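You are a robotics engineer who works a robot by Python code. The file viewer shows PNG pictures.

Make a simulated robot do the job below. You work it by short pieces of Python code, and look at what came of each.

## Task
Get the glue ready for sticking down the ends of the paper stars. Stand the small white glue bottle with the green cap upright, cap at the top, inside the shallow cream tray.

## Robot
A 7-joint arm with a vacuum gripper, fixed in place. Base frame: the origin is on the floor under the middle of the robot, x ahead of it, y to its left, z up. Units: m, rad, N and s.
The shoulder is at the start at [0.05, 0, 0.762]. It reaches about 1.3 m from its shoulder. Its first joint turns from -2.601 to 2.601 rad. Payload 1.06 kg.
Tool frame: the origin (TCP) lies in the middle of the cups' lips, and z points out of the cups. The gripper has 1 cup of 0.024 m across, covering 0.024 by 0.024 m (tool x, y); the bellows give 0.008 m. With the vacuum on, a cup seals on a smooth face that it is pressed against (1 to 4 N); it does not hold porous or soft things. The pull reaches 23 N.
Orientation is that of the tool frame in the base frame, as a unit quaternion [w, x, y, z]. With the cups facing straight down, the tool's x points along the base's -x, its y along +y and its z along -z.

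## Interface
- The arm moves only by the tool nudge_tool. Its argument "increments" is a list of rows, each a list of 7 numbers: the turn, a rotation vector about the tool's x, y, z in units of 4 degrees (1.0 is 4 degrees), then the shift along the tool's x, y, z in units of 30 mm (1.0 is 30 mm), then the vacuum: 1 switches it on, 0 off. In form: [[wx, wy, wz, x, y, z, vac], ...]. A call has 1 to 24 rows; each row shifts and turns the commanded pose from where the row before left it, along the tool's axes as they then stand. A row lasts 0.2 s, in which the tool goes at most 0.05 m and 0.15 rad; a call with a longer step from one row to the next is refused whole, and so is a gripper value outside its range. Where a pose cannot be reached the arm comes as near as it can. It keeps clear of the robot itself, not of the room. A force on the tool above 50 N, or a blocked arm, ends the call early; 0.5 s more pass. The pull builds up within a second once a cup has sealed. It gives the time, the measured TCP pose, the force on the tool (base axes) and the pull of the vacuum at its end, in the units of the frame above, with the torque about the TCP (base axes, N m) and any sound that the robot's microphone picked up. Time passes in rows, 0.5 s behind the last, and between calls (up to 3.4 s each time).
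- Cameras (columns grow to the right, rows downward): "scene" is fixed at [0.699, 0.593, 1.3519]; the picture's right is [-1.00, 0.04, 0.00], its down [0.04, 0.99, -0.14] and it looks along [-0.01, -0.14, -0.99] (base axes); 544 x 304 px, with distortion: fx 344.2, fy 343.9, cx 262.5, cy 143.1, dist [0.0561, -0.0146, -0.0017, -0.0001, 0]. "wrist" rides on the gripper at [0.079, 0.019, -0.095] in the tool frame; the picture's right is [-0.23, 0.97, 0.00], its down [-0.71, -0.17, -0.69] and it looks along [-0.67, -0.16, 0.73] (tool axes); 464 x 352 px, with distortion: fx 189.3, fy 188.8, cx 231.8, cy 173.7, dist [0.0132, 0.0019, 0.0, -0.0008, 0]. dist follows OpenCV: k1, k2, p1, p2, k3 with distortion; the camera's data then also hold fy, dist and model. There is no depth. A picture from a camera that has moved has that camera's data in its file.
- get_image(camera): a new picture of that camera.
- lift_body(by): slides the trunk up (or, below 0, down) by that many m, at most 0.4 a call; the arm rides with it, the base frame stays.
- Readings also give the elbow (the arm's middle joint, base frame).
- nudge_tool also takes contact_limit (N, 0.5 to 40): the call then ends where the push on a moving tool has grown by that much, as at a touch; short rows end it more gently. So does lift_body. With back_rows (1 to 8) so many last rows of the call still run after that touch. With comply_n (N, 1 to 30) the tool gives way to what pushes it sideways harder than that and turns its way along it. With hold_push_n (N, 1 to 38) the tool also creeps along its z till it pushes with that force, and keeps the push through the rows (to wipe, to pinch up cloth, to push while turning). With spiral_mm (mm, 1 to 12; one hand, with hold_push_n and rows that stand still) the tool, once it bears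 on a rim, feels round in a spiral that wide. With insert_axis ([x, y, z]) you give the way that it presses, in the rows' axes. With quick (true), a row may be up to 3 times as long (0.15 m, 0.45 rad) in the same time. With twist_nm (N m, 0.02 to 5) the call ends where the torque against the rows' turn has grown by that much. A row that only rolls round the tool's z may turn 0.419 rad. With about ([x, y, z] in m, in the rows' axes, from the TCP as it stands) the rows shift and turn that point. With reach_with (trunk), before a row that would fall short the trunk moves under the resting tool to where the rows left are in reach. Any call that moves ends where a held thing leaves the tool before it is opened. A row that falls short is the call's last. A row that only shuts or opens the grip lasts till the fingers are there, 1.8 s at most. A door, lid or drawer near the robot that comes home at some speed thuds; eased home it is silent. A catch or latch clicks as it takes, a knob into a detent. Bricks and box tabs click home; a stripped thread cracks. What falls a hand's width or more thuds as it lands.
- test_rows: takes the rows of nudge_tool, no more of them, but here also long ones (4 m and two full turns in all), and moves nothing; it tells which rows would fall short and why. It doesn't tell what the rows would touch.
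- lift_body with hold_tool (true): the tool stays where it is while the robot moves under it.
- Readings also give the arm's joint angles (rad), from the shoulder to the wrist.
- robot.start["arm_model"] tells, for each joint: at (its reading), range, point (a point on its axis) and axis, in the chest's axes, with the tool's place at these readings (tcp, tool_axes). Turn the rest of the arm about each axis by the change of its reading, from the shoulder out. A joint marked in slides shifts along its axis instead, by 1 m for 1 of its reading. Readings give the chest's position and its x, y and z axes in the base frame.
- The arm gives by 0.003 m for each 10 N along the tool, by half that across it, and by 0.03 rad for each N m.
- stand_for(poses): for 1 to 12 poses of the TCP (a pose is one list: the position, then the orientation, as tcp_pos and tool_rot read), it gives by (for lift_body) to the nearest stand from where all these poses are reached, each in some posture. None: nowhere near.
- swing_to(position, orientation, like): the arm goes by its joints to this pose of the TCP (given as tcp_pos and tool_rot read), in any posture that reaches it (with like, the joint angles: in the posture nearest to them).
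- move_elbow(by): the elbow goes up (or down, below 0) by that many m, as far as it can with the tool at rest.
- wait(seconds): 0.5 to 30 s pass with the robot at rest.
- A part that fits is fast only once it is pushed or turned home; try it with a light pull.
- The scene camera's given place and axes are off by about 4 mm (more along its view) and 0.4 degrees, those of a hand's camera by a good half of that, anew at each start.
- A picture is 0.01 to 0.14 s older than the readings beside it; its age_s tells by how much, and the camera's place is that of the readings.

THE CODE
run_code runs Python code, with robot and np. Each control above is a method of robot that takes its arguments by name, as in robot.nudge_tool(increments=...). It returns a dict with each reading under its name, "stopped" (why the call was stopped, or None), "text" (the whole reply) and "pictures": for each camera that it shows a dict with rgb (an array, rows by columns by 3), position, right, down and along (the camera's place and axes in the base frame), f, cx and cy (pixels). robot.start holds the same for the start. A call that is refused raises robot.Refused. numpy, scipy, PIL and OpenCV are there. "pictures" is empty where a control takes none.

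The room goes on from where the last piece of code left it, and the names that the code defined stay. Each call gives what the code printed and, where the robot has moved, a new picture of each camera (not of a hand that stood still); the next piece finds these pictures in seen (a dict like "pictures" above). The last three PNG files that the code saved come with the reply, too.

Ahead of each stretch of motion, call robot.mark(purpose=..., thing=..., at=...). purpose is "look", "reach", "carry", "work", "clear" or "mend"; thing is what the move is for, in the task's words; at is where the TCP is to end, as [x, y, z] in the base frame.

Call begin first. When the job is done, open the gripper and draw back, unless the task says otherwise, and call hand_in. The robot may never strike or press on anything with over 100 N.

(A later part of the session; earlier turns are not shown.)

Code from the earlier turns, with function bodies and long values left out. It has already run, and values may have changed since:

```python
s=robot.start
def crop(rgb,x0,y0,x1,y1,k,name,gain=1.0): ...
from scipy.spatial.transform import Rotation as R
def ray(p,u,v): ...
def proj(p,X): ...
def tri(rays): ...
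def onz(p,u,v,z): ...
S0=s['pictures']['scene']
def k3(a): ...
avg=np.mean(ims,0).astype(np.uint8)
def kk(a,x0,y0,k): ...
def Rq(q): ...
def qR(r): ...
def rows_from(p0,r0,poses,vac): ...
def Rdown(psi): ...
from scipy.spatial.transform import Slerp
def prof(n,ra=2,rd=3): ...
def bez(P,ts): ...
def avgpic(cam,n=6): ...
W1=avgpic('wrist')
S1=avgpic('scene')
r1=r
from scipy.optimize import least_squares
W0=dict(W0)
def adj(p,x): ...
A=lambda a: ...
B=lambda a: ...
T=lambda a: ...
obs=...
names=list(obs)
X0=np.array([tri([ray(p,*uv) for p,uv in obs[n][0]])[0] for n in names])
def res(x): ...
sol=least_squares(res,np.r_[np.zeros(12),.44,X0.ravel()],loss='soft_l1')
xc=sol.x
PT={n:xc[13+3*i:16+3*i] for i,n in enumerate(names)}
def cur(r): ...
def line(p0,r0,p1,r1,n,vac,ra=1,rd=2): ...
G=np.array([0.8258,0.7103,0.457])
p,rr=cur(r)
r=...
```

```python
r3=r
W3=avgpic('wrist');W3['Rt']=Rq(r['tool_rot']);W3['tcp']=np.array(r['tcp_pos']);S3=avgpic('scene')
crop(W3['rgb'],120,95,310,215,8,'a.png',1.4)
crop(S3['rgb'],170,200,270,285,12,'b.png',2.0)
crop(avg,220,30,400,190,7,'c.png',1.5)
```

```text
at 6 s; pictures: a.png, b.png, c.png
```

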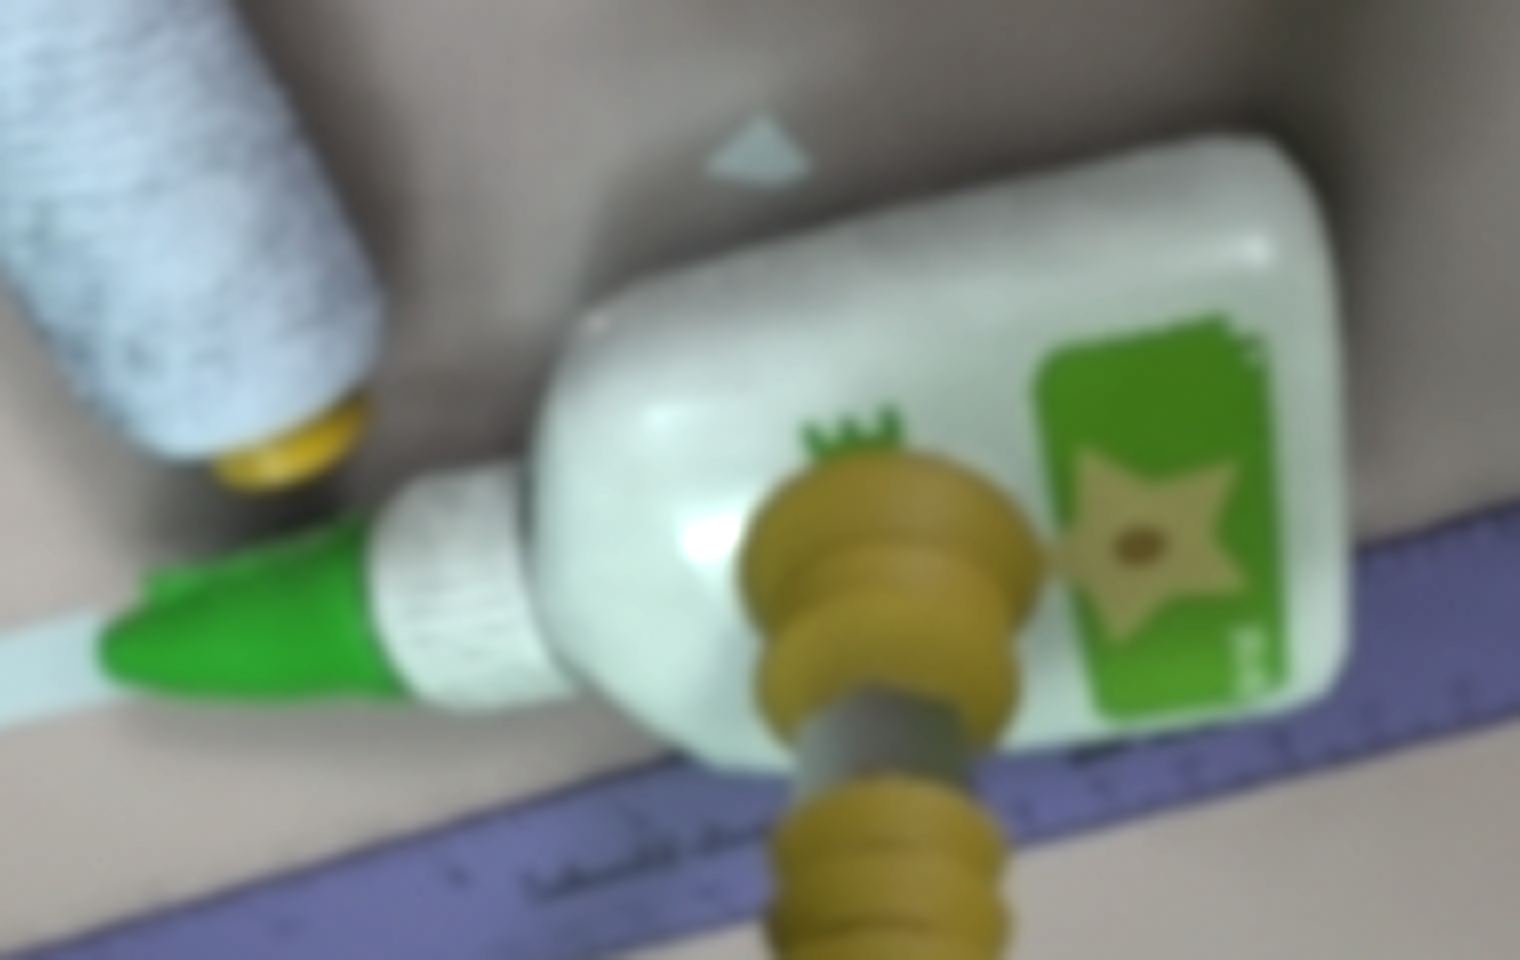

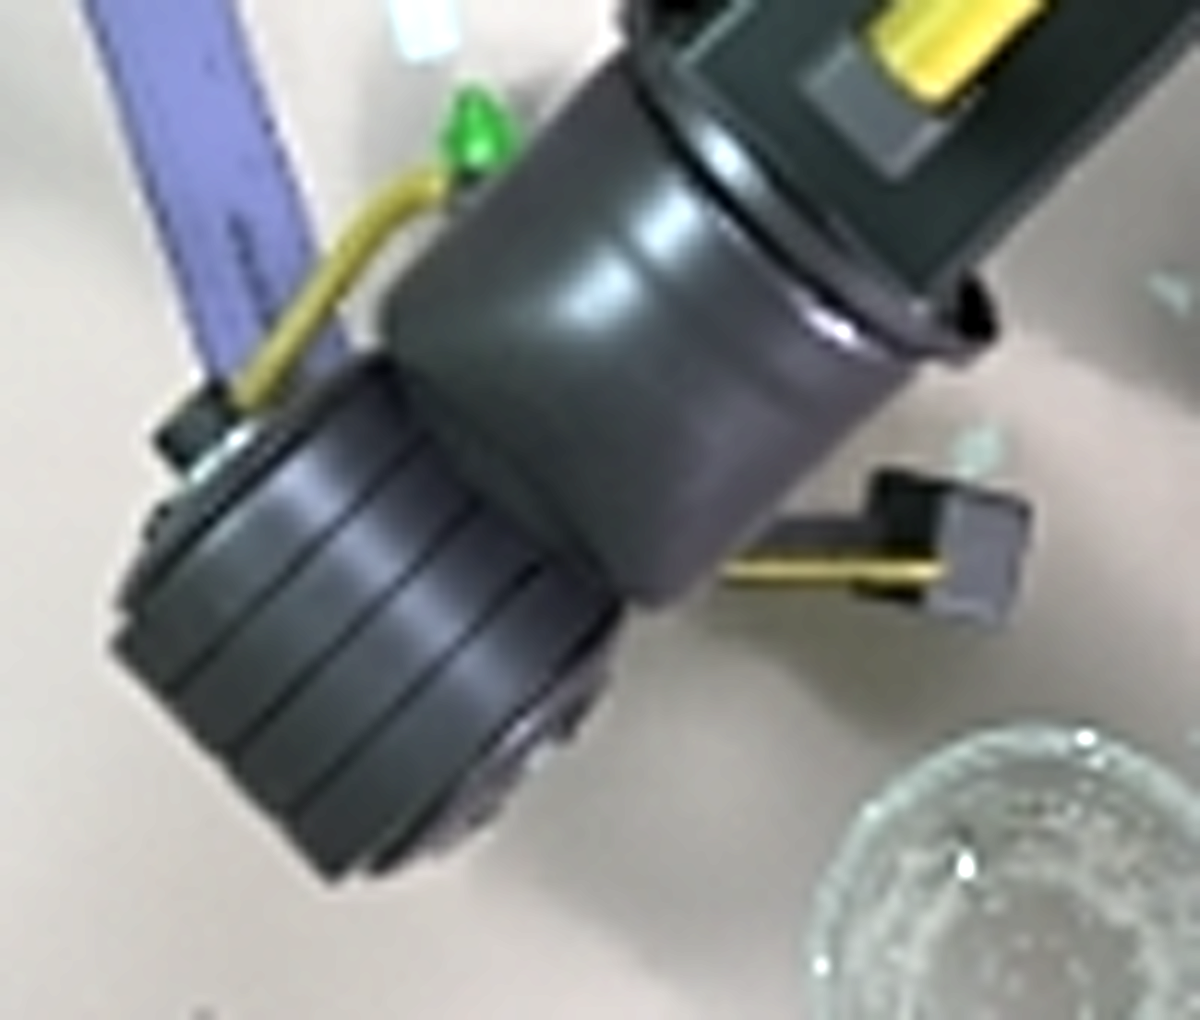

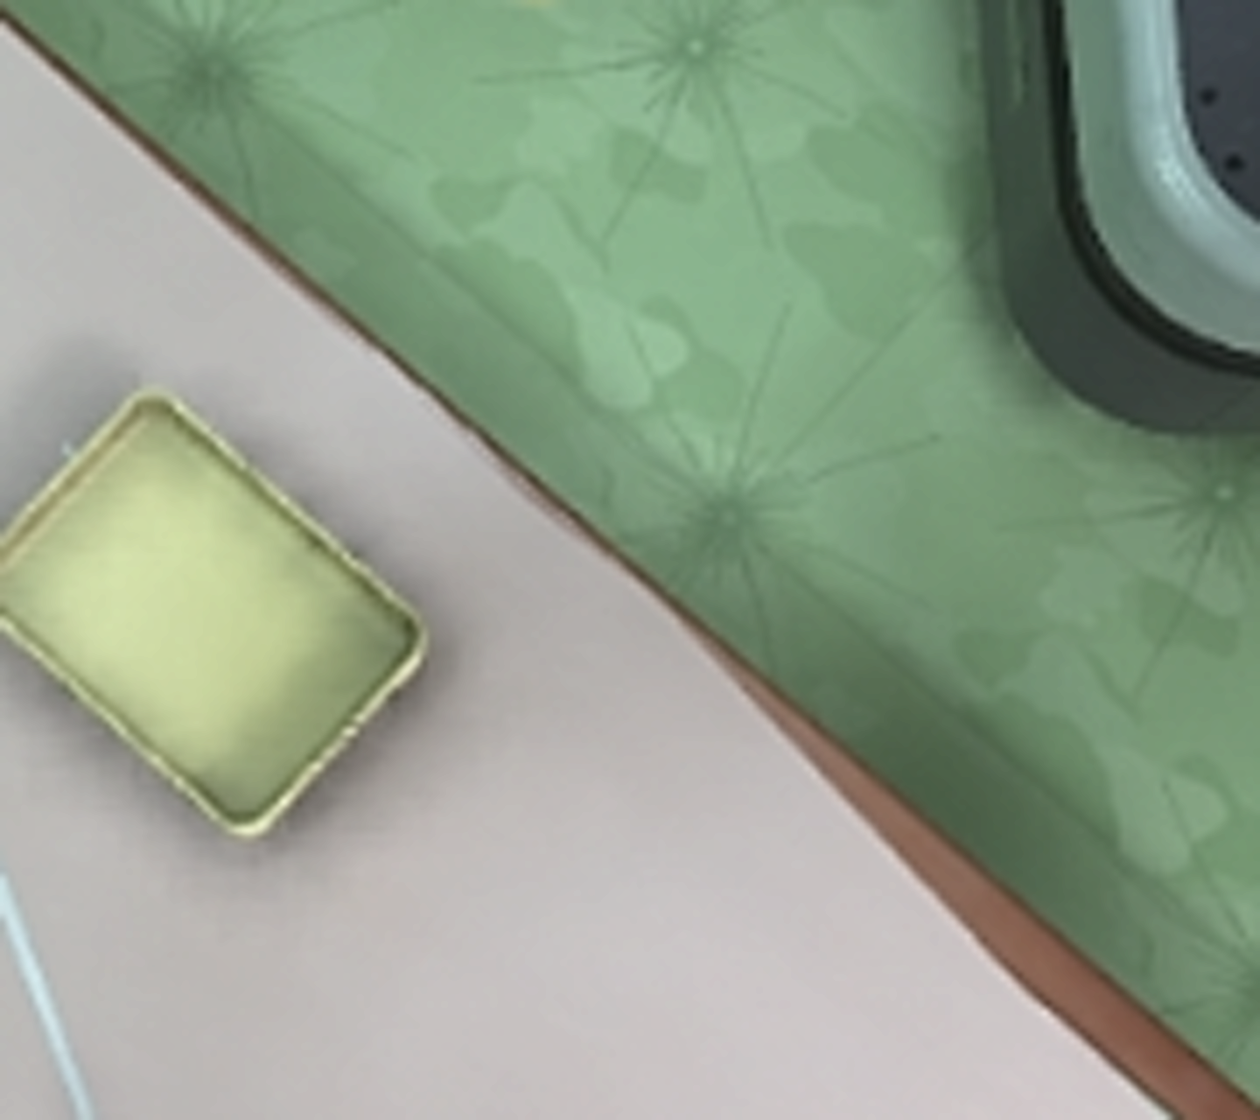

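```python
crop(W0['rgb'],170,0,370,170,7,'d.png',1.6)
crop(avg,270,0,380,40,13,'e.png',2.2)
```

```text
at 6 s; pictures: d.png, e.png
```

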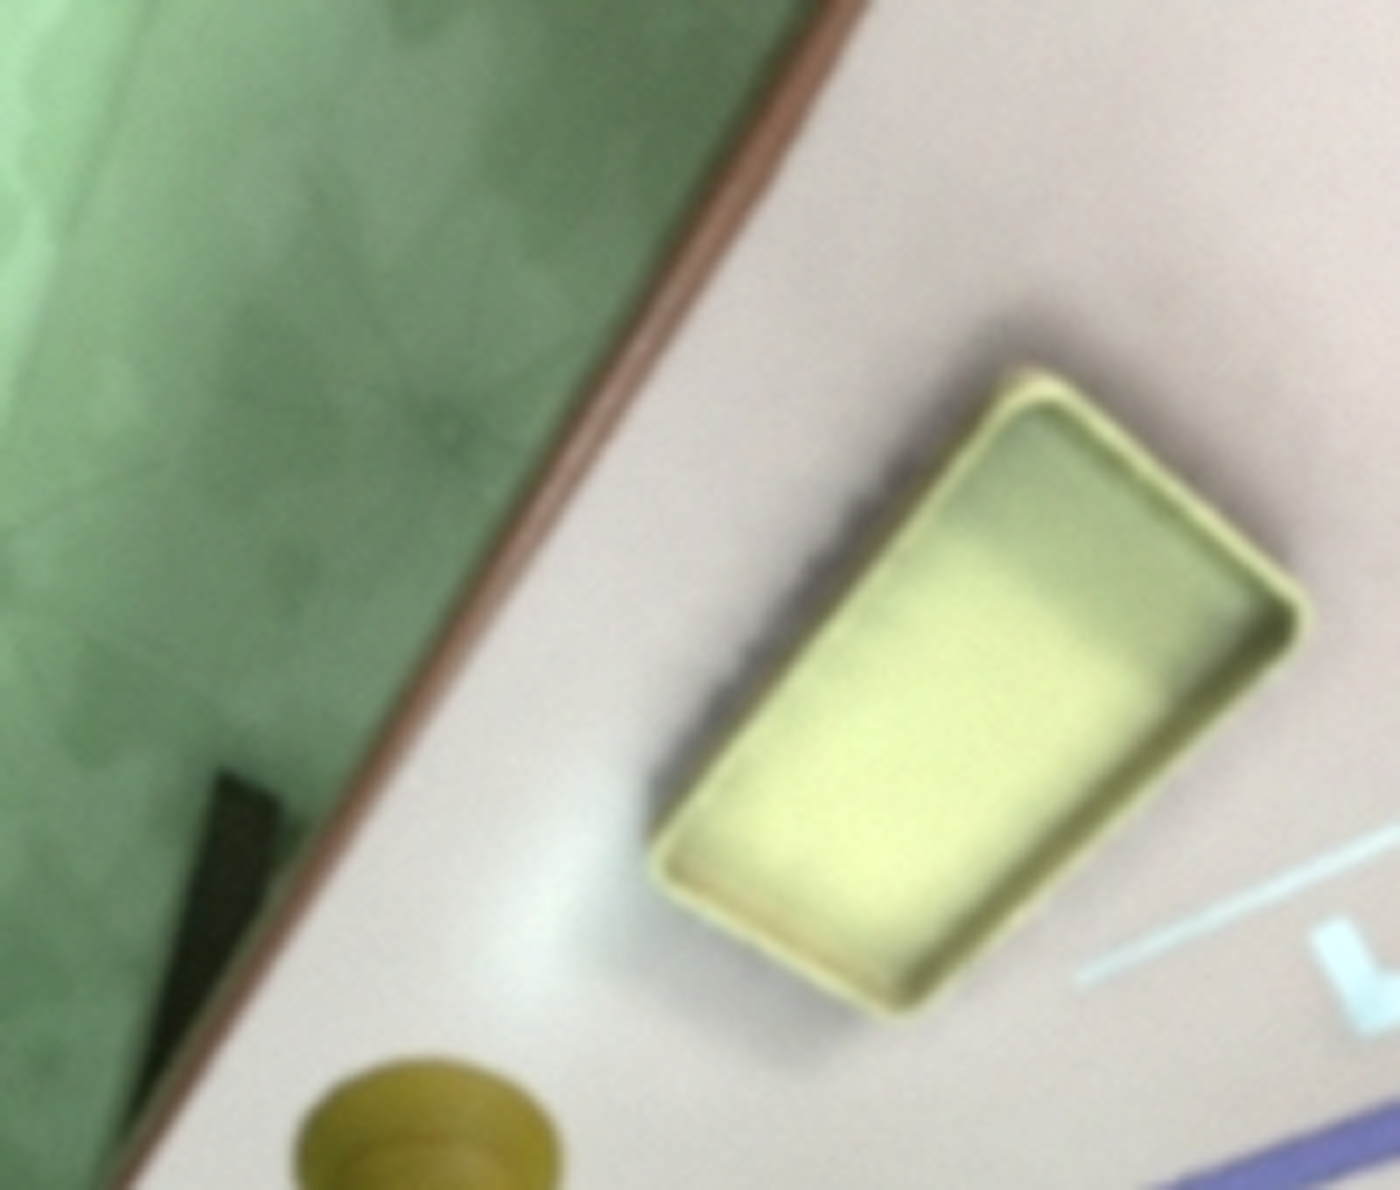

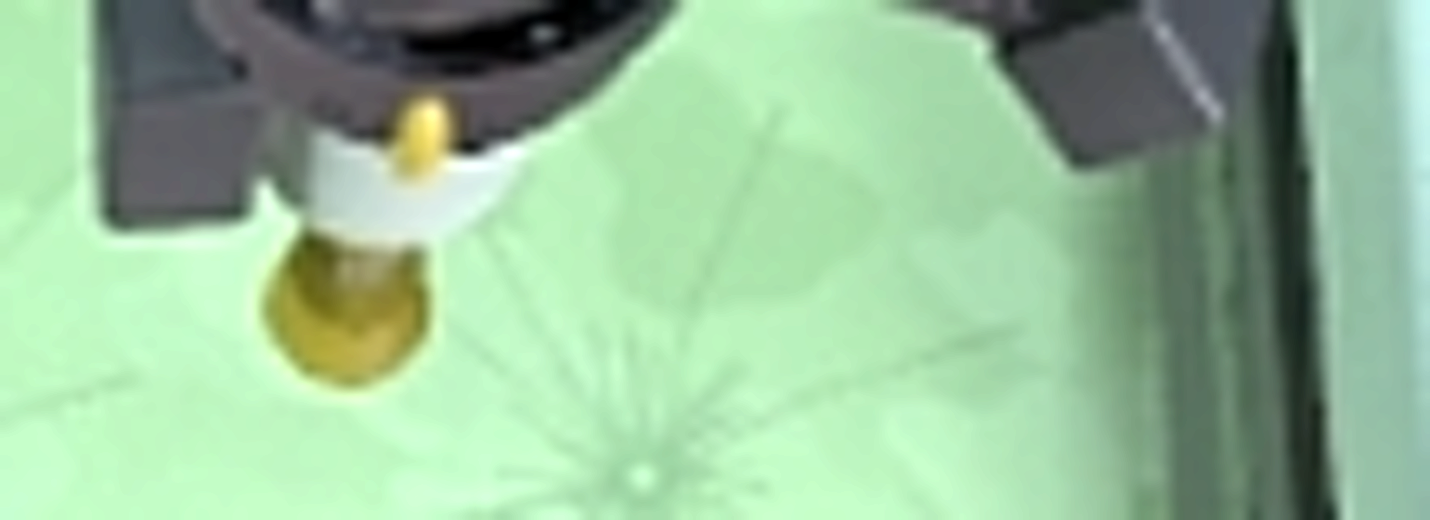

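```python
Sa=adj(S0,xc);W0a=adj(W0,xc);W1a=adj(W1,xc);W3a=adj(W3,xc)
C=lambda a:kk(a,220,30,7);D=lambda a:kk(a,170,0,7);E=lambda a:kk(a,120,95,8)
def plane(p,a,b):
    o,d1=ray(p,*a);_,d2=ray(p,*b);n=np.cross(d1,d2);return o,n/np.linalg.norm(n)
def hit(p,uv,pl):
    o,d=ray(p,*uv);return o+d*((pl[0]-o)@pl[1])/(d@pl[1])
print('rail outer');pl=plane(Sa,C((0,3)),C((1260,1110)))
for a in [(818,0),(600,365),(330,810)]: print(hit(W0a,D(a),pl).round(3))
print('paper edge');pl=plane(Sa,C((0,22)),C((665,598)))
for a in [(770,170),(620,410),(350,840),(135,1190)]: print(hit(W0a,D(a),pl).round(3))
print('tray rims')
for nm,sa,sb,wa,wb in [('near',(450,140),(800,460),(680,815),(980,415)),('far',(150,465),(510,795),(935,990),(1280,665)),('E',(810,560),(600,790),(1080,405),(1280,578)),('W',(150,375),(360,150),(685,895),(870,1005))]:
    pl=plane(Sa,T(sa),T(sb));print(nm,hit(W0a,D(wa),pl).round(4),hit(W0a,D(wb),pl).round(4),'|',onz(Sa,*T(sa),.455).round(4),onz(Sa,*T(sb),.455).round(4))
print('bottle in tool frame')
tf=lambda X:W3['Rt'].inv().apply(X-W3['tcp']).round(4)
for nm,a,b in [('star',(951,482),(1140,546)),('tip',(124,635),(98,652)),('gTR',(860,305),(1027,352)),('gBL',(1082,636),(1291,688))]:
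    X,e=tri([ray(W1a,*A(a)),ray(W3a,*E(b))]);print(nm,X.round(4),np.round(e,4),tf(X))
for nm,a,z in [('star',(1140,546),.4565),('tip',(98,652),.4455),('bot1',(1342,400),.454),('bot2',(1350,620),.454),('bot0',(1300,170),.445)]: print(nm,tf(onz(W3a,*E(a),z)))
F=lambda a:kk(a,170,200,12)
print('camera housing')
for a,z in [((880,468),.55),((855,590),.55),((948,482),.575),((925,615),.575),((1035,497),.558),((1012,625),.558)]: print(tf(onz(Sa,*F(a),z)))
H=lambda a:kk(a,270,0,13);tf0=lambda X:W0['Rt'].inv().apply(X-W0['tcp']).round(4)
for nm,a in [('ring',(450,152)),('ringtop',(470,75)),('ringL',(195,0)),('yellow',(420,180)),('body',(390,246)),('boxlow',(110,232)),('boxtop',(105,110)),('camcorner',(1078,172)),('camc2',(1222,122))]:
    print(nm,[tf0(onz(Sa,*H(a),.7147+h)) for h in (.06,.08,.1,.12)])
```

```text
rail outer
[0.564 0.377 0.424]
[0.618 0.322 0.423]
[0.716 0.223 0.419]
paper edge
[0.588 0.363 0.439]
[0.626 0.325 0.437]
[0.722 0.228 0.431]
[0.845 0.105 0.428]
tray rims
near [0.7257 0.326  0.4536] [0.6449 0.4071 0.4466] | [0.7297 0.3222 0.455 ] [0.6485 0.4057 0.455 ]
far [0.8062 0.3983 0.4508] [0.7217 0.484  0.4529] | [0.8053 0.3997 0.455 ] [0.7219 0.484  0.455 ]
E [0.6492 0.4307 0.4443] [0.7028 0.4847 0.4433] | [0.6474 0.4304 0.455 ] [0.7004 0.4838 0.455 ]
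W [0.7567 0.3251 0.4451] [0.8053 0.3776 0.4532] | [0.8046 0.3775 0.455 ] [0.7517 0.3237 0.455 ]
bottle in tool frame
star [0.8197 0.7294 0.4616] [0.001 0.001] [ 0.0048  0.0179 -0.0077]
tip [0.8353 0.636  0.4478] [0.0005 0.0005] [ 0.0028 -0.0768  0.0061]
gTR [0.8026 0.7215 0.4603] [0.001 0.001] [ 0.0228  0.0125 -0.0064]
gBL [0.84   0.7433 0.458 ] [0.0007 0.0007] [-0.0173  0.0287 -0.0041]
star [ 0.0003  0.0189 -0.0026]
tip [ 0.0006 -0.0787  0.0084]
bot1 [ 0.0089  0.0355 -0.0001]
bot2 [-0.0143  0.0353 -0.0001]
bot0 [0.0235 0.0349 0.0088]
camera housing
[ 0.081   0.0035 -0.0963]
[ 0.0724  0.0243 -0.0962]
[ 0.0946  0.0053 -0.1213]
[ 0.0862  0.0274 -0.1213]
[ 0.1089  0.0132 -0.1043]
[ 0.1005  0.0348 -0.1043]
ring [array([ 0.0075,  0.0083, -0.06  ]), array([ 0.0044,  0.0191, -0.08  ]), array([ 0.0013,  0.03  , -0.0999]), array([-0.0018,  0.0409, -0.1199])]
ringtop [array([ 0.0109, -0.0026, -0.06  ]), array([ 0.0077,  0.0086, -0.08  ]), array([ 0.0045,  0.0199, -0.1   ]), array([ 0.0013,  0.0311, -0.1199])]
ringL [array([-0.026 , -0.0152, -0.06  ]), array([-0.0279, -0.0036, -0.08  ]), array([-0.0298,  0.0081, -0.1   ]), array([-0.0318,  0.0198, -0.12  ])]
yellow [array([ 0.0032,  0.012 , -0.06  ]), array([ 0.0003,  0.0228, -0.08  ]), array([-0.0027,  0.0335, -0.0999]), array([-0.0056,  0.0442, -0.1199])]
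body [array([-0.0014,  0.0212, -0.06  ]), array([-0.0042,  0.0316, -0.0799]), array([-0.007 ,  0.042 , -0.0999]), array([-0.0097,  0.0525, -0.1199])]
boxlow [array([-0.0393,  0.0173, -0.06  ]), array([-0.0408,  0.0279, -0.0799]), array([-0.0422,  0.0384, -0.0999]), array([-0.0437,  0.049 , -0.1199])]
boxtop [array([-0.0391, -0.0001, -0.06  ]), array([-0.0406,  0.0111, -0.08  ]), array([-0.042 ,  0.0222, -0.1   ]), array([-0.0435,  0.0334, -0.1199])]
camcorner [array([ 0.0923,  0.0157, -0.06  ]), array([ 0.0862,  0.0263, -0.0799]), array([ 0.0802,  0.0369, -0.0999]), array([ 0.0742,  0.0475, -0.1199])]
camc2 [array([ 0.1122,  0.0097, -0.06  ]), array([ 0.1054,  0.0206, -0.08  ]), array([ 0.0987,  0.0314, -0.0999]), array([ 0.092 ,  0.0422, -0.1199])]
at 6 s; pictures: none, as the robot has not moved
```

```python
am=s['arm_model']
def fk(q):
    Rm=R.identity();t=np.zeros(3)
    for i in range(7):
        a=np.array(am['axis'][i]);a/=np.linalg.norm(a);pt=np.array(am['point'][i]);d=q[i]-am['at'][i]
        if am['slides'][i]: t=t+Rm.apply(a*d)
        else:
            Ri=R.from_rotvec(a*d);t=t+Rm.apply(pt-Ri.apply(pt));Rm=Rm*Ri
    return Rm.apply(am['tcp'])+t+np.array(s['chest position']),Rm*R.from_matrix(np.array(am['tool_axes']).T)
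def ik(p,rot,q0):
    def f(q):
        a,b=fk(q);return np.r_[a-p,(b*rot.inv()).as_rotvec()*.3,(q-q0)*1e-3]
    return least_squares(f,q0).x
def Rup(phi):
    f=np.radians(phi);return R.from_matrix(np.array([[np.sin(f),-np.cos(f),0],[0,0,-1],[np.cos(f),np.sin(f),0]]).T)
nrm=np.array([.713,.701,0]);TC=np.array([.726,.403,0])
PL=TC-0.028*nrm+[0,0,.4725];print(PL)
p,rr=cur(r3);PH=PL+[0,0,.04];RH=Rup(20)
n=24;ts=np.clip(prof(n,3,4),0,1)
P=bez([p,p+[0,0,.17],PH+[0.01,0.02,.15],PH],ts)
tr=np.r_[0,0,0,np.clip(prof(20,3,3),0,1),1]
sl=Slerp([0,1],R.concatenate([rr,RH]))
poses=[(P[i],sl(tr[i])) for i in range(n)]
rows=rows_from(p,rr,poses,1)
print(max(np.linalg.norm(x[3:6])*.03 for x in rows),max(np.linalg.norm(x[:3])*np.radians(4) for x in rows))
q=np.array(r3['joint angles'])
np.set_printoptions(linewidth=200,suppress=True)
for a,b in poses:
    q=ik(a,b,q);print(a.round(3),q.round(2),'cam',(a+b.apply([.095,.025,-.1])).round(2),'wr',(a+b.apply([0,0,-.193])).round(2))
print(robot.test_rows(increments=rows)['text'])
print(robot.test_rows(increments=rows[:-1]+rows_from(*poses[-2],[(PL,RH)],1))['text'],ik(PL,RH,q).round(2),ik(PL+RH.apply([0,-.08,-.1]),RH,q).round(2))
```

```text
[0.706036 0.383372 0.4725  ]
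0.02301155389717156 0.1303036617203457
[0.827 0.712 0.46 ] [-0.74  1.47  0.31  0.27 -0.   -1.47  0.6 ] cam [0.73 0.72 0.56] wr [0.83 0.71 0.65]
[0.827 0.711 0.471] [-0.74  1.48  0.31  0.27 -0.   -1.48  0.6 ] cam [0.73 0.72 0.57] wr [0.83 0.71 0.66]
[0.825 0.708 0.488] [-0.74  1.49  0.3   0.27 -0.   -1.49  0.6 ] cam [0.73 0.72 0.59] wr [0.83 0.71 0.68]
[0.823 0.7   0.509] [-0.74  1.51  0.3   0.26 -0.03 -1.5   0.58] cam [0.72 0.71 0.61] wr [0.82 0.7  0.7 ]
[0.818 0.689 0.529] [-0.74  1.53  0.29  0.26 -0.07 -1.51  0.54] cam [0.71 0.7  0.62] wr [0.81 0.7  0.72]
[0.813 0.674 0.546] [-0.75  1.55  0.28  0.25 -0.15 -1.49  0.49] cam [0.7  0.68 0.63] wr [0.79 0.69 0.74]
[0.807 0.658 0.561] [-0.76  1.56  0.27  0.24 -0.24 -1.46  0.43] cam [0.69 0.66 0.64] wr [0.76 0.68 0.75]
[0.801 0.64  0.573] [-0.77  1.56  0.26  0.22 -0.33 -1.42  0.37] cam [0.68 0.63 0.64] wr [0.74 0.67 0.75]
[0.794 0.62  0.584] [-0.77  1.56  0.24  0.21 -0.42 -1.37  0.31] cam [0.66 0.61 0.64] wr [0.71 0.65 0.76]
[0.786 0.6   0.592] [-0.78  1.56  0.23  0.19 -0.51 -1.31  0.25] cam [0.65 0.58 0.63] wr [0.69 0.63 0.76]
[0.779 0.579 0.598] [-0.78  1.56  0.21  0.18 -0.6  -1.25  0.2 ] cam [0.65 0.55 0.63] wr [0.66 0.61 0.75]
[0.771 0.558 0.603] [-0.78  1.55  0.19  0.16 -0.68 -1.17  0.16] cam [0.64 0.52 0.63] wr [0.64 0.59 0.74]
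[0.763 0.536 0.605] [-0.78  1.53  0.18  0.14 -0.77 -1.09  0.12] cam [0.63 0.49 0.62] wr [0.62 0.56 0.73]
[0.756 0.515 0.606] [-0.77  1.51  0.16  0.13 -0.86 -1.    0.09] cam [0.63 0.46 0.61] wr [0.6  0.53 0.72]
[0.748 0.493 0.604] [-0.76  1.49  0.14  0.11 -0.96 -0.9   0.08] cam [0.62 0.43 0.6 ] wr [0.58 0.51 0.7 ]
[0.74  0.472 0.6  ] [-0.74  1.46  0.13  0.1  -1.07 -0.8   0.09] cam [0.62 0.39 0.59] wr [0.56 0.48 0.68]
[0.732 0.451 0.594] [-0.72  1.42  0.12  0.08 -1.21 -0.69  0.13] cam [0.62 0.36 0.58] wr [0.55 0.44 0.66]
[0.725 0.432 0.584] [-0.7   1.37  0.1   0.07 -1.4  -0.59  0.22] cam [0.63 0.34 0.56] wr [0.54 0.41 0.63]
[0.718 0.414 0.571] [-0.67  1.32  0.09  0.06 -1.65 -0.5   0.38] cam [0.63 0.31 0.55] wr [0.53 0.38 0.61]
[0.713 0.399 0.555] [-0.64  1.26  0.09  0.05 -2.   -0.44  0.62] cam [0.63 0.29 0.53] wr [0.53 0.35 0.57]
[0.709 0.391 0.539] [-0.61  1.22  0.09  0.05 -2.29 -0.44  0.85] cam [0.64 0.27 0.51] wr [0.52 0.34 0.55]
[0.707 0.386 0.526] [-0.6   1.19  0.09  0.05 -2.49 -0.45  1.  ] cam [0.64 0.26 0.5 ] wr [0.52 0.32 0.53]
[0.706 0.384 0.517] [-0.59  1.17  0.09  0.05 -2.59 -0.47  1.07] cam [0.64 0.26 0.49] wr [0.53 0.32 0.52]
[0.706 0.383 0.512] [-0.59  1.16  0.09  0.06 -2.6  -0.47  1.08] cam [0.64 0.26 0.49] wr [0.52 0.32 0.51]
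every row is in reach
every row is in reach [-0.59  1.1   0.1   0.06 -2.65 -0.52  1.14] [-0.64  1.15  0.04  0.   -2.51 -0.5   1.  ]
at 6 s; pictures: scene, wrist
```

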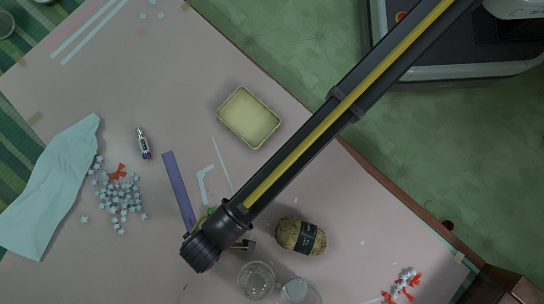

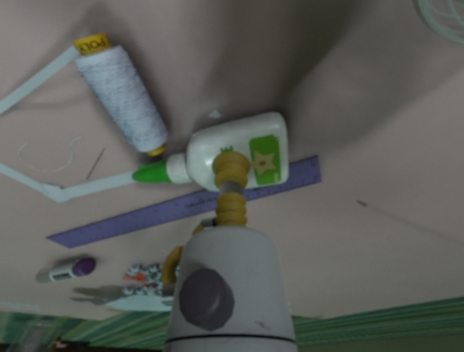

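```python
robot.mark(purpose='carry',thing='small white glue bottle with the green cap',at=PL.round(4).tolist())
r=robot.nudge_tool(increments=rows);print(r['text']);r4=r
W4=avgpic('wrist');W4['Rt']=Rq(r['tool_rot']);W4['tcp']=np.array(r['tcp_pos']);S4=avgpic('scene')
print(W4['Rt'].as_matrix().round(3))
crop(W4['rgb'],120,95,310,215,8,'a.png',1.4)
crop(S4['rgb'],205,45,365,165,9,'b.png',1.6)
crop(W4['rgb'],0,0,464,352,3,'c.png',1.4)
```

```text
time_s: 11.3
tcp_pos: [0.705, 0.3828, 0.5128]
tool_rot: [-0.579, 0.581, -0.406, 0.403]
wrist_force: [0.2, 0.0, -0.4]
wrist_torque: [-0.01, 0.0, 0.03]
pull: 23.4
joint angles: [-0.588, 1.162, 0.086, 0.056, -2.594, -0.463, 1.075]
elbow: [0.4492, 0.2655, 0.5519]
joints allow a turn about the tool's z of: [1.92, -4.014]
trunk travel left (down, up): [-0.258, 0.452]
chest position: [-0.0005, 0.0011, 0.7621]
chest axes: [[1.0, 0.0, 0.0], [0.0, 1.0, -0.0001], [0.0, 0.0001, 1.0]]
[[ 0.346 -0.005  0.938]
 [-0.938  0.     0.346]
 [-0.002 -1.    -0.005]]
at 11 s; pictures: scene, wrist, a.png, b.png, c.png
```

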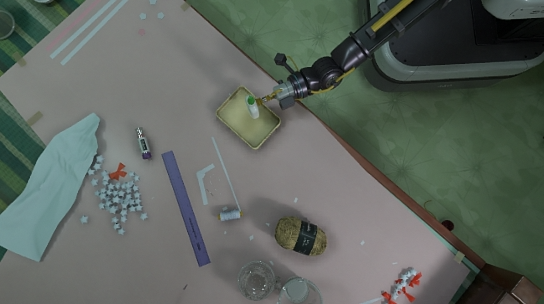

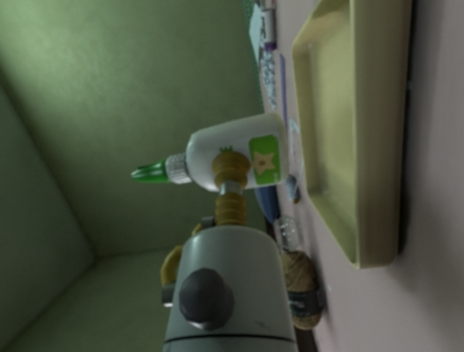

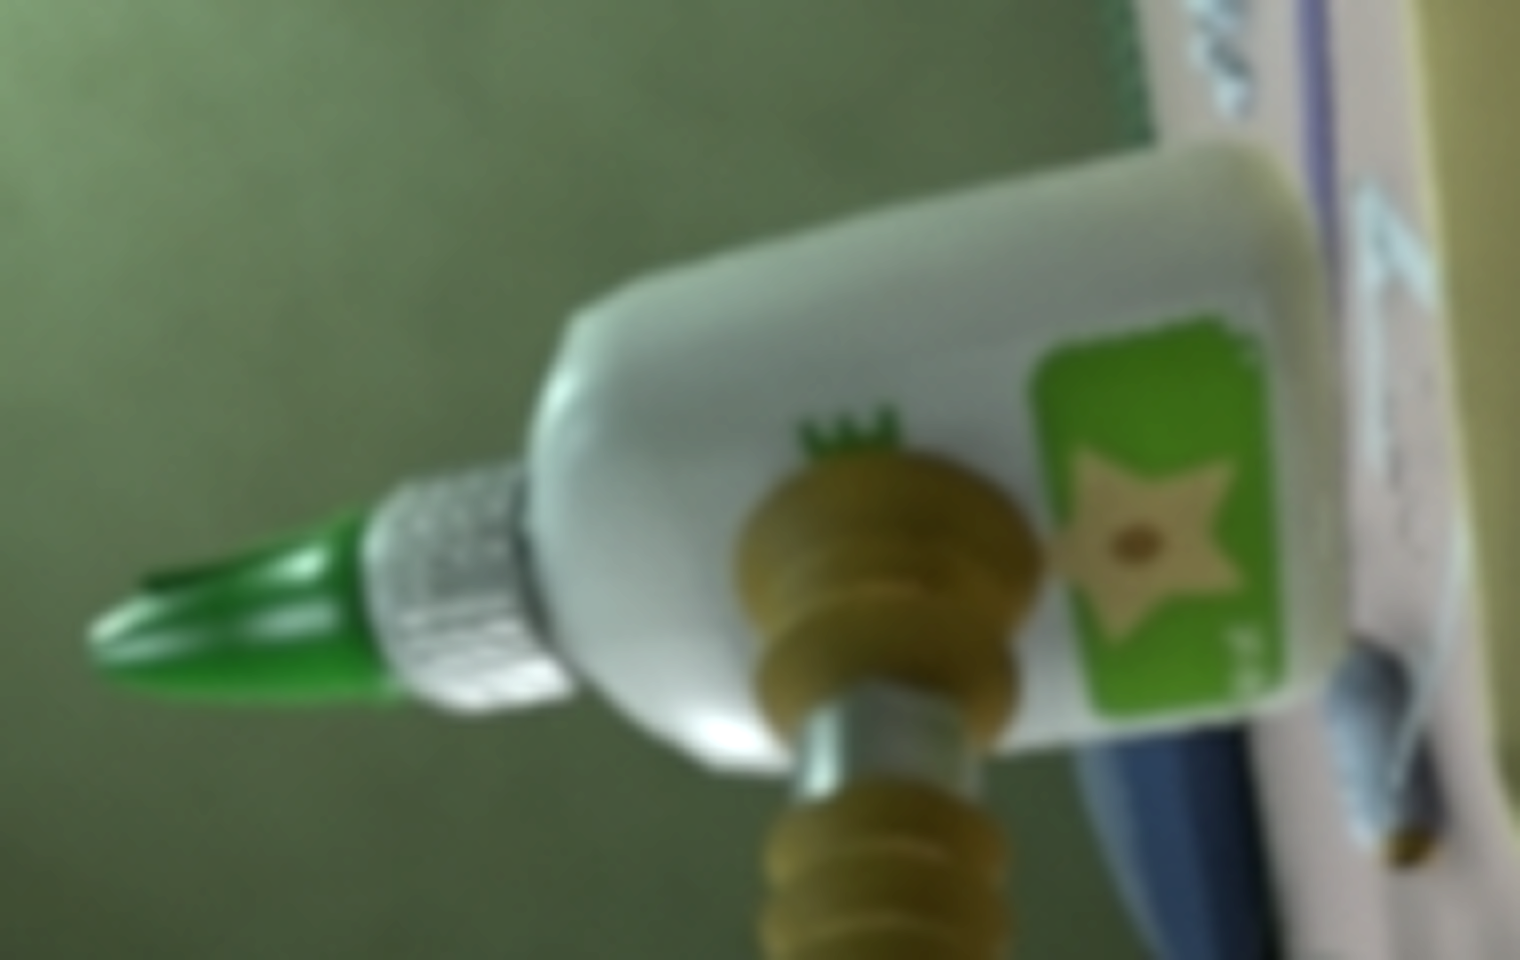

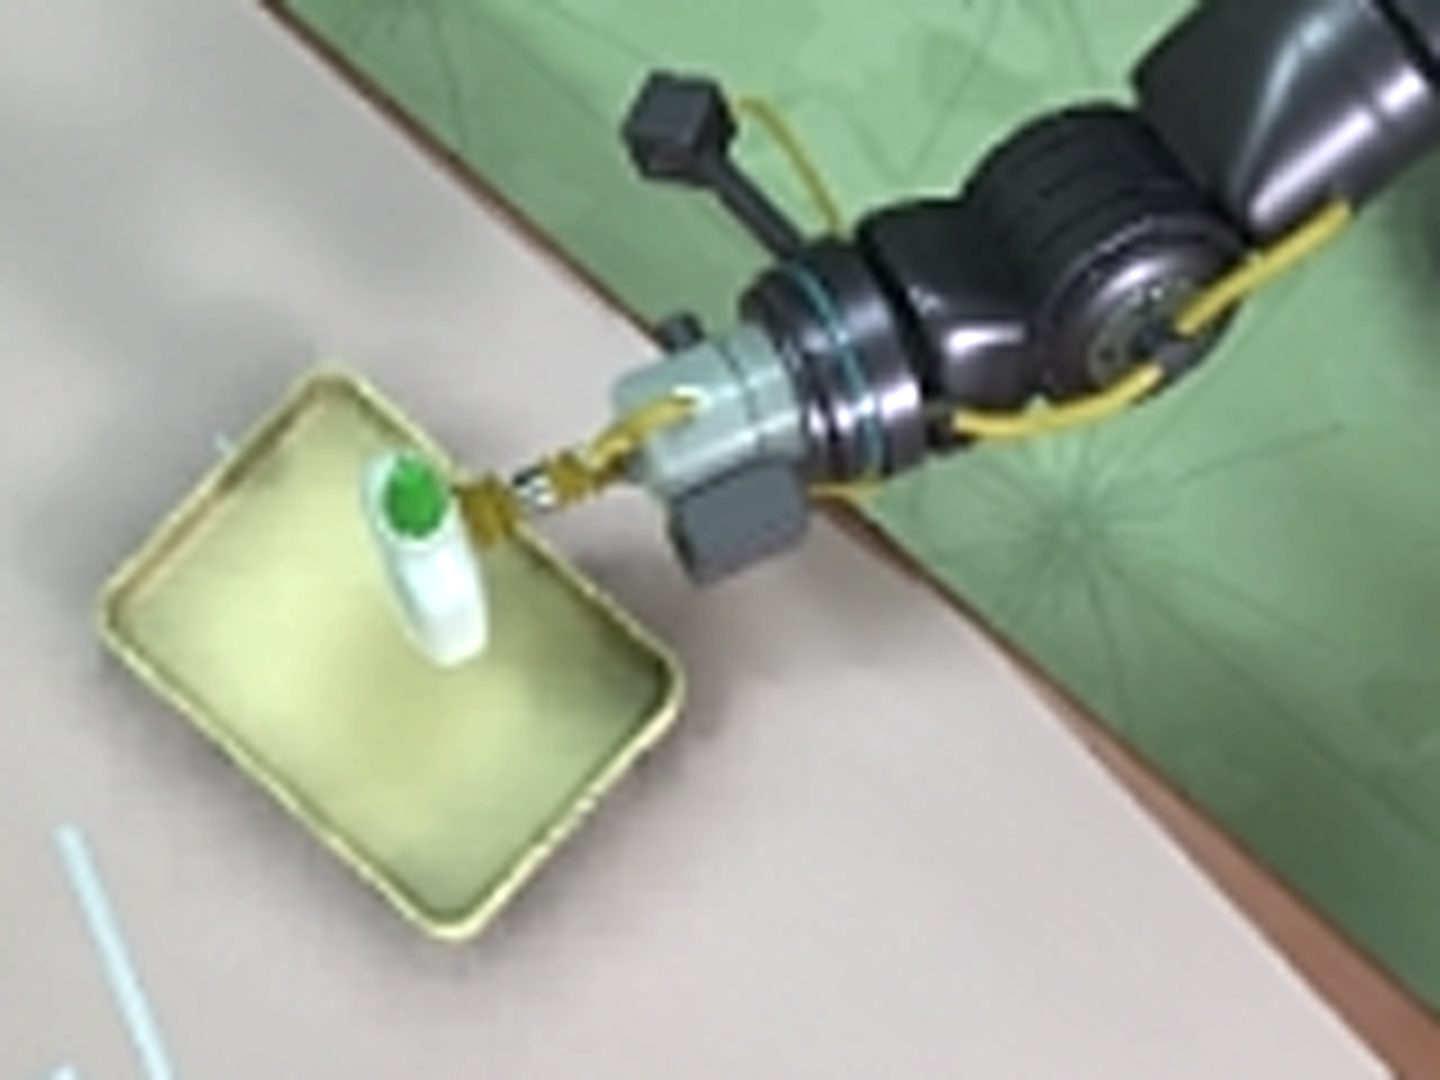

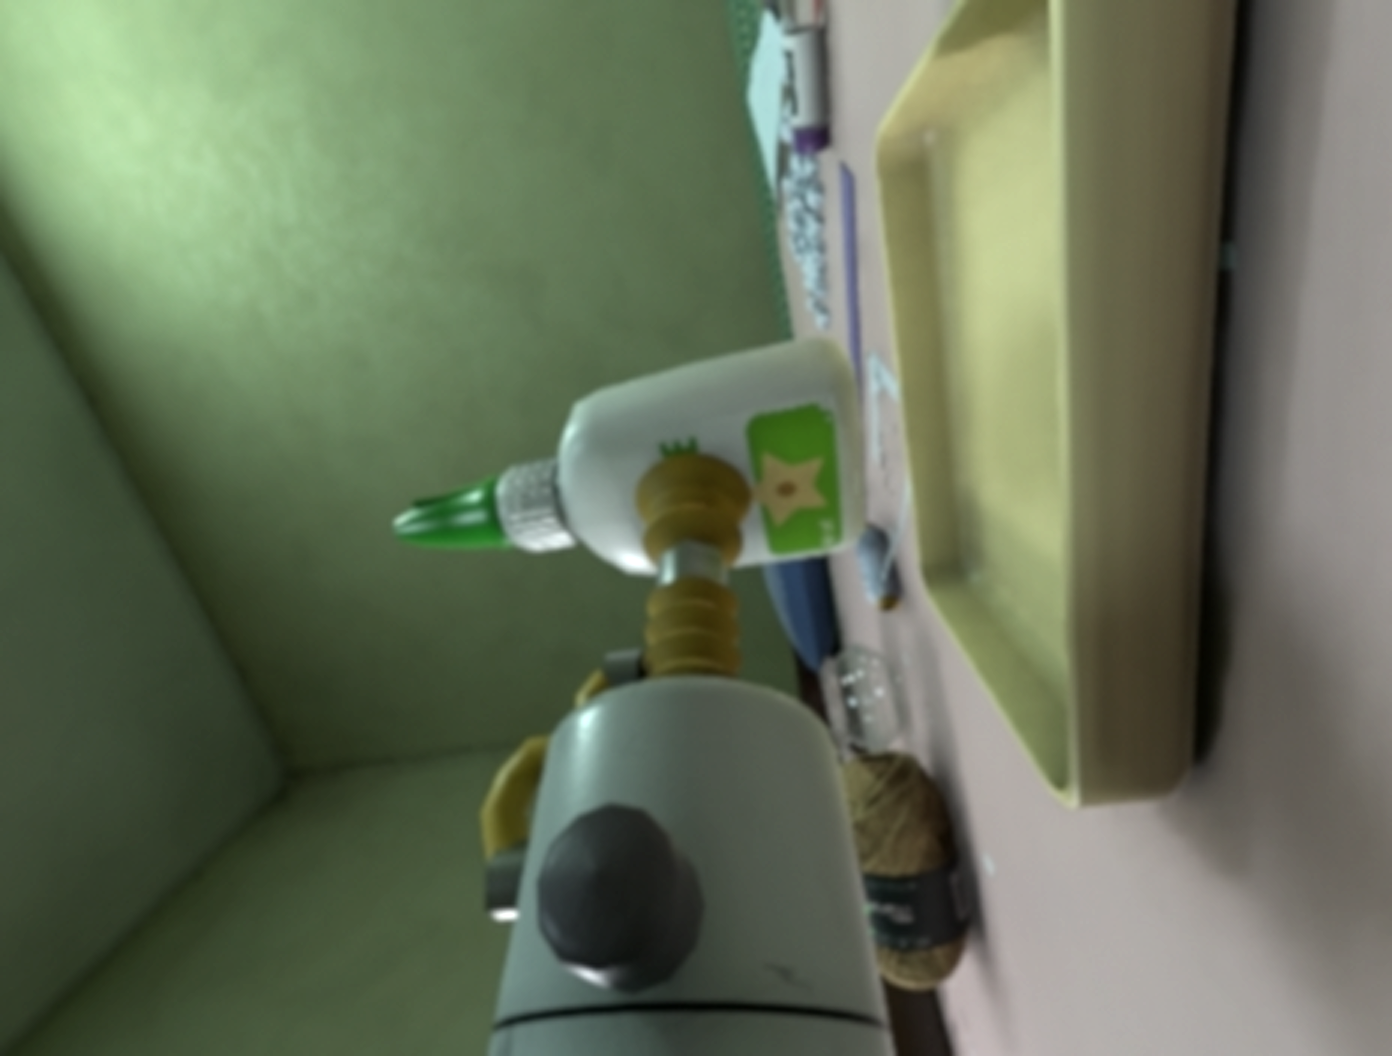

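```python
W4a=adj(W4,xc);J=lambda a:kk(a,205,45,9)
tf4=lambda X:W4['Rt'].inv().apply(X-W4['tcp']).round(4)
X,e=tri([ray(Sa,*J((412,480))),ray(W4a,*E((88,645)))]);print('tip',X.round(4),e,tf4(X))
pl=plane(Sa,T((450,140)),T((800,460)))
for a in [(1060,200),(1068,450),(1076,750)]: print('near rim',hit(W4a,k3(a),pl).round(4))
pl2=plane(Sa,T((150,465)),T((510,795)))
for a in [(882,200),(918,550)]: print('far rim',hit(W4a,k3(a),pl2).round(4))
for a in [(1212,400),(1196,700)]: X=onz(W4a,*k3(a),.435);print('near foot',X.round(4),((X-TC)@nrm).round(4))
for nm,a,z in [('boxfront',(700,588),.513),('boxin',(665,520),.513),('bodyfront',(635,445),.513),('flange',(775,385),.513),('cam',(622,130),.494),('cup',(470,515),.513),('botE',(485,650),.48)]:
    X=onz(Sa,*J(a),z);print(nm,tf4(X),'n',((X-TC)@nrm).round(4))
print('rim n',(onz(Sa,*T((620,295)),.455)-TC)@nrm, 'tcp n',(W4['tcp']-TC)@nrm)
```

```text
tip [0.7162 0.3894 0.5952] [np.float64(0.002015993210664694), np.float64(0.0020159932106646604)] [-0.0025 -0.0824  0.0124]
near rim [0.7151 0.3365 0.4524]
near rim [0.6904 0.3618 0.4518]
near rim [0.6497 0.4036 0.4515]
far rim [0.806  0.3986 0.4513]
far rim [0.7239 0.4817 0.4518]
near foot [0.6908 0.3557 0.435 ] -0.0582
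near foot [0.6551 0.3917 0.435 ] -0.0585
boxfront [-0.0415  0.0001 -0.0559] n -0.0629
boxin [-0.02    0.0001 -0.0545] n -0.0706
bodyfront [ 0.0029  0.0001 -0.0553] n -0.0807
flange [ 0.0035  0.0003 -0.098 ] n -0.1199
cam [ 0.0948  0.0191 -0.0912] n -0.1513
cup [ 0.0023 -0.0002 -0.0052] n -0.0349
botE [-0.0277  0.0328  0.0034] n -0.0147
rim n -0.05379011010133558 tcp n -0.029133200000000047
at 11 s; pictures: none, as the robot has not moved
```

```python
robot.mark(purpose='carry',thing='small white glue bottle with the green cap',at=[0.705,0.383,0.472])
dn=W4['Rt'].inv().apply([0,0,-1])
rows=[[0,0,0,*map(float,dn*d/30),1] for d in [5]*6+[3,2]+[1.2]*10]
r=robot.nudge_tool(increments=rows,contact_limit=2.0);print(r['text']);r5=r
W5=avgpic('wrist');S5=avgpic('scene')
crop(W5['rgb'],120,95,310,215,8,'a.png',1.4)
crop(S5['rgb'],205,45,365,165,9,'b.png',1.6)
crop(W5['rgb'],0,0,464,352,3,'c.png',1.4)
```

```text
time_s: 15.4
tcp_pos: [0.7071, 0.3827, 0.4705]
tool_rot: [-0.579, 0.582, -0.405, 0.403]
wrist_force: [0.7, 0.6, 1.3]
wrist_torque: [0.01, 0.03, 0.02]
pull: 22.7
joint angles: [-0.586, 1.1, 0.094, 0.065, -2.653, -0.518, 1.14]
elbow: [0.4513, 0.2661, 0.5188]
joints allow a turn about the tool's z of: [1.745, -4.014]
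trunk travel left (down, up): [-0.258, 0.452]
chest position: [-0.0005, 0.001, 0.7621]
chest axes: [[1.0, 0.0, 0.0001], [0.0, 1.0, -0.0001], [-0.0001, 0.0001, 1.0]]
stopped in row 18: the force on the tool changed by as much as was asked; the commanded pose now lies on the row's line, as far along as the tool got
at 15 s; pictures: scene, wrist, a.png, b.png, c.png
```

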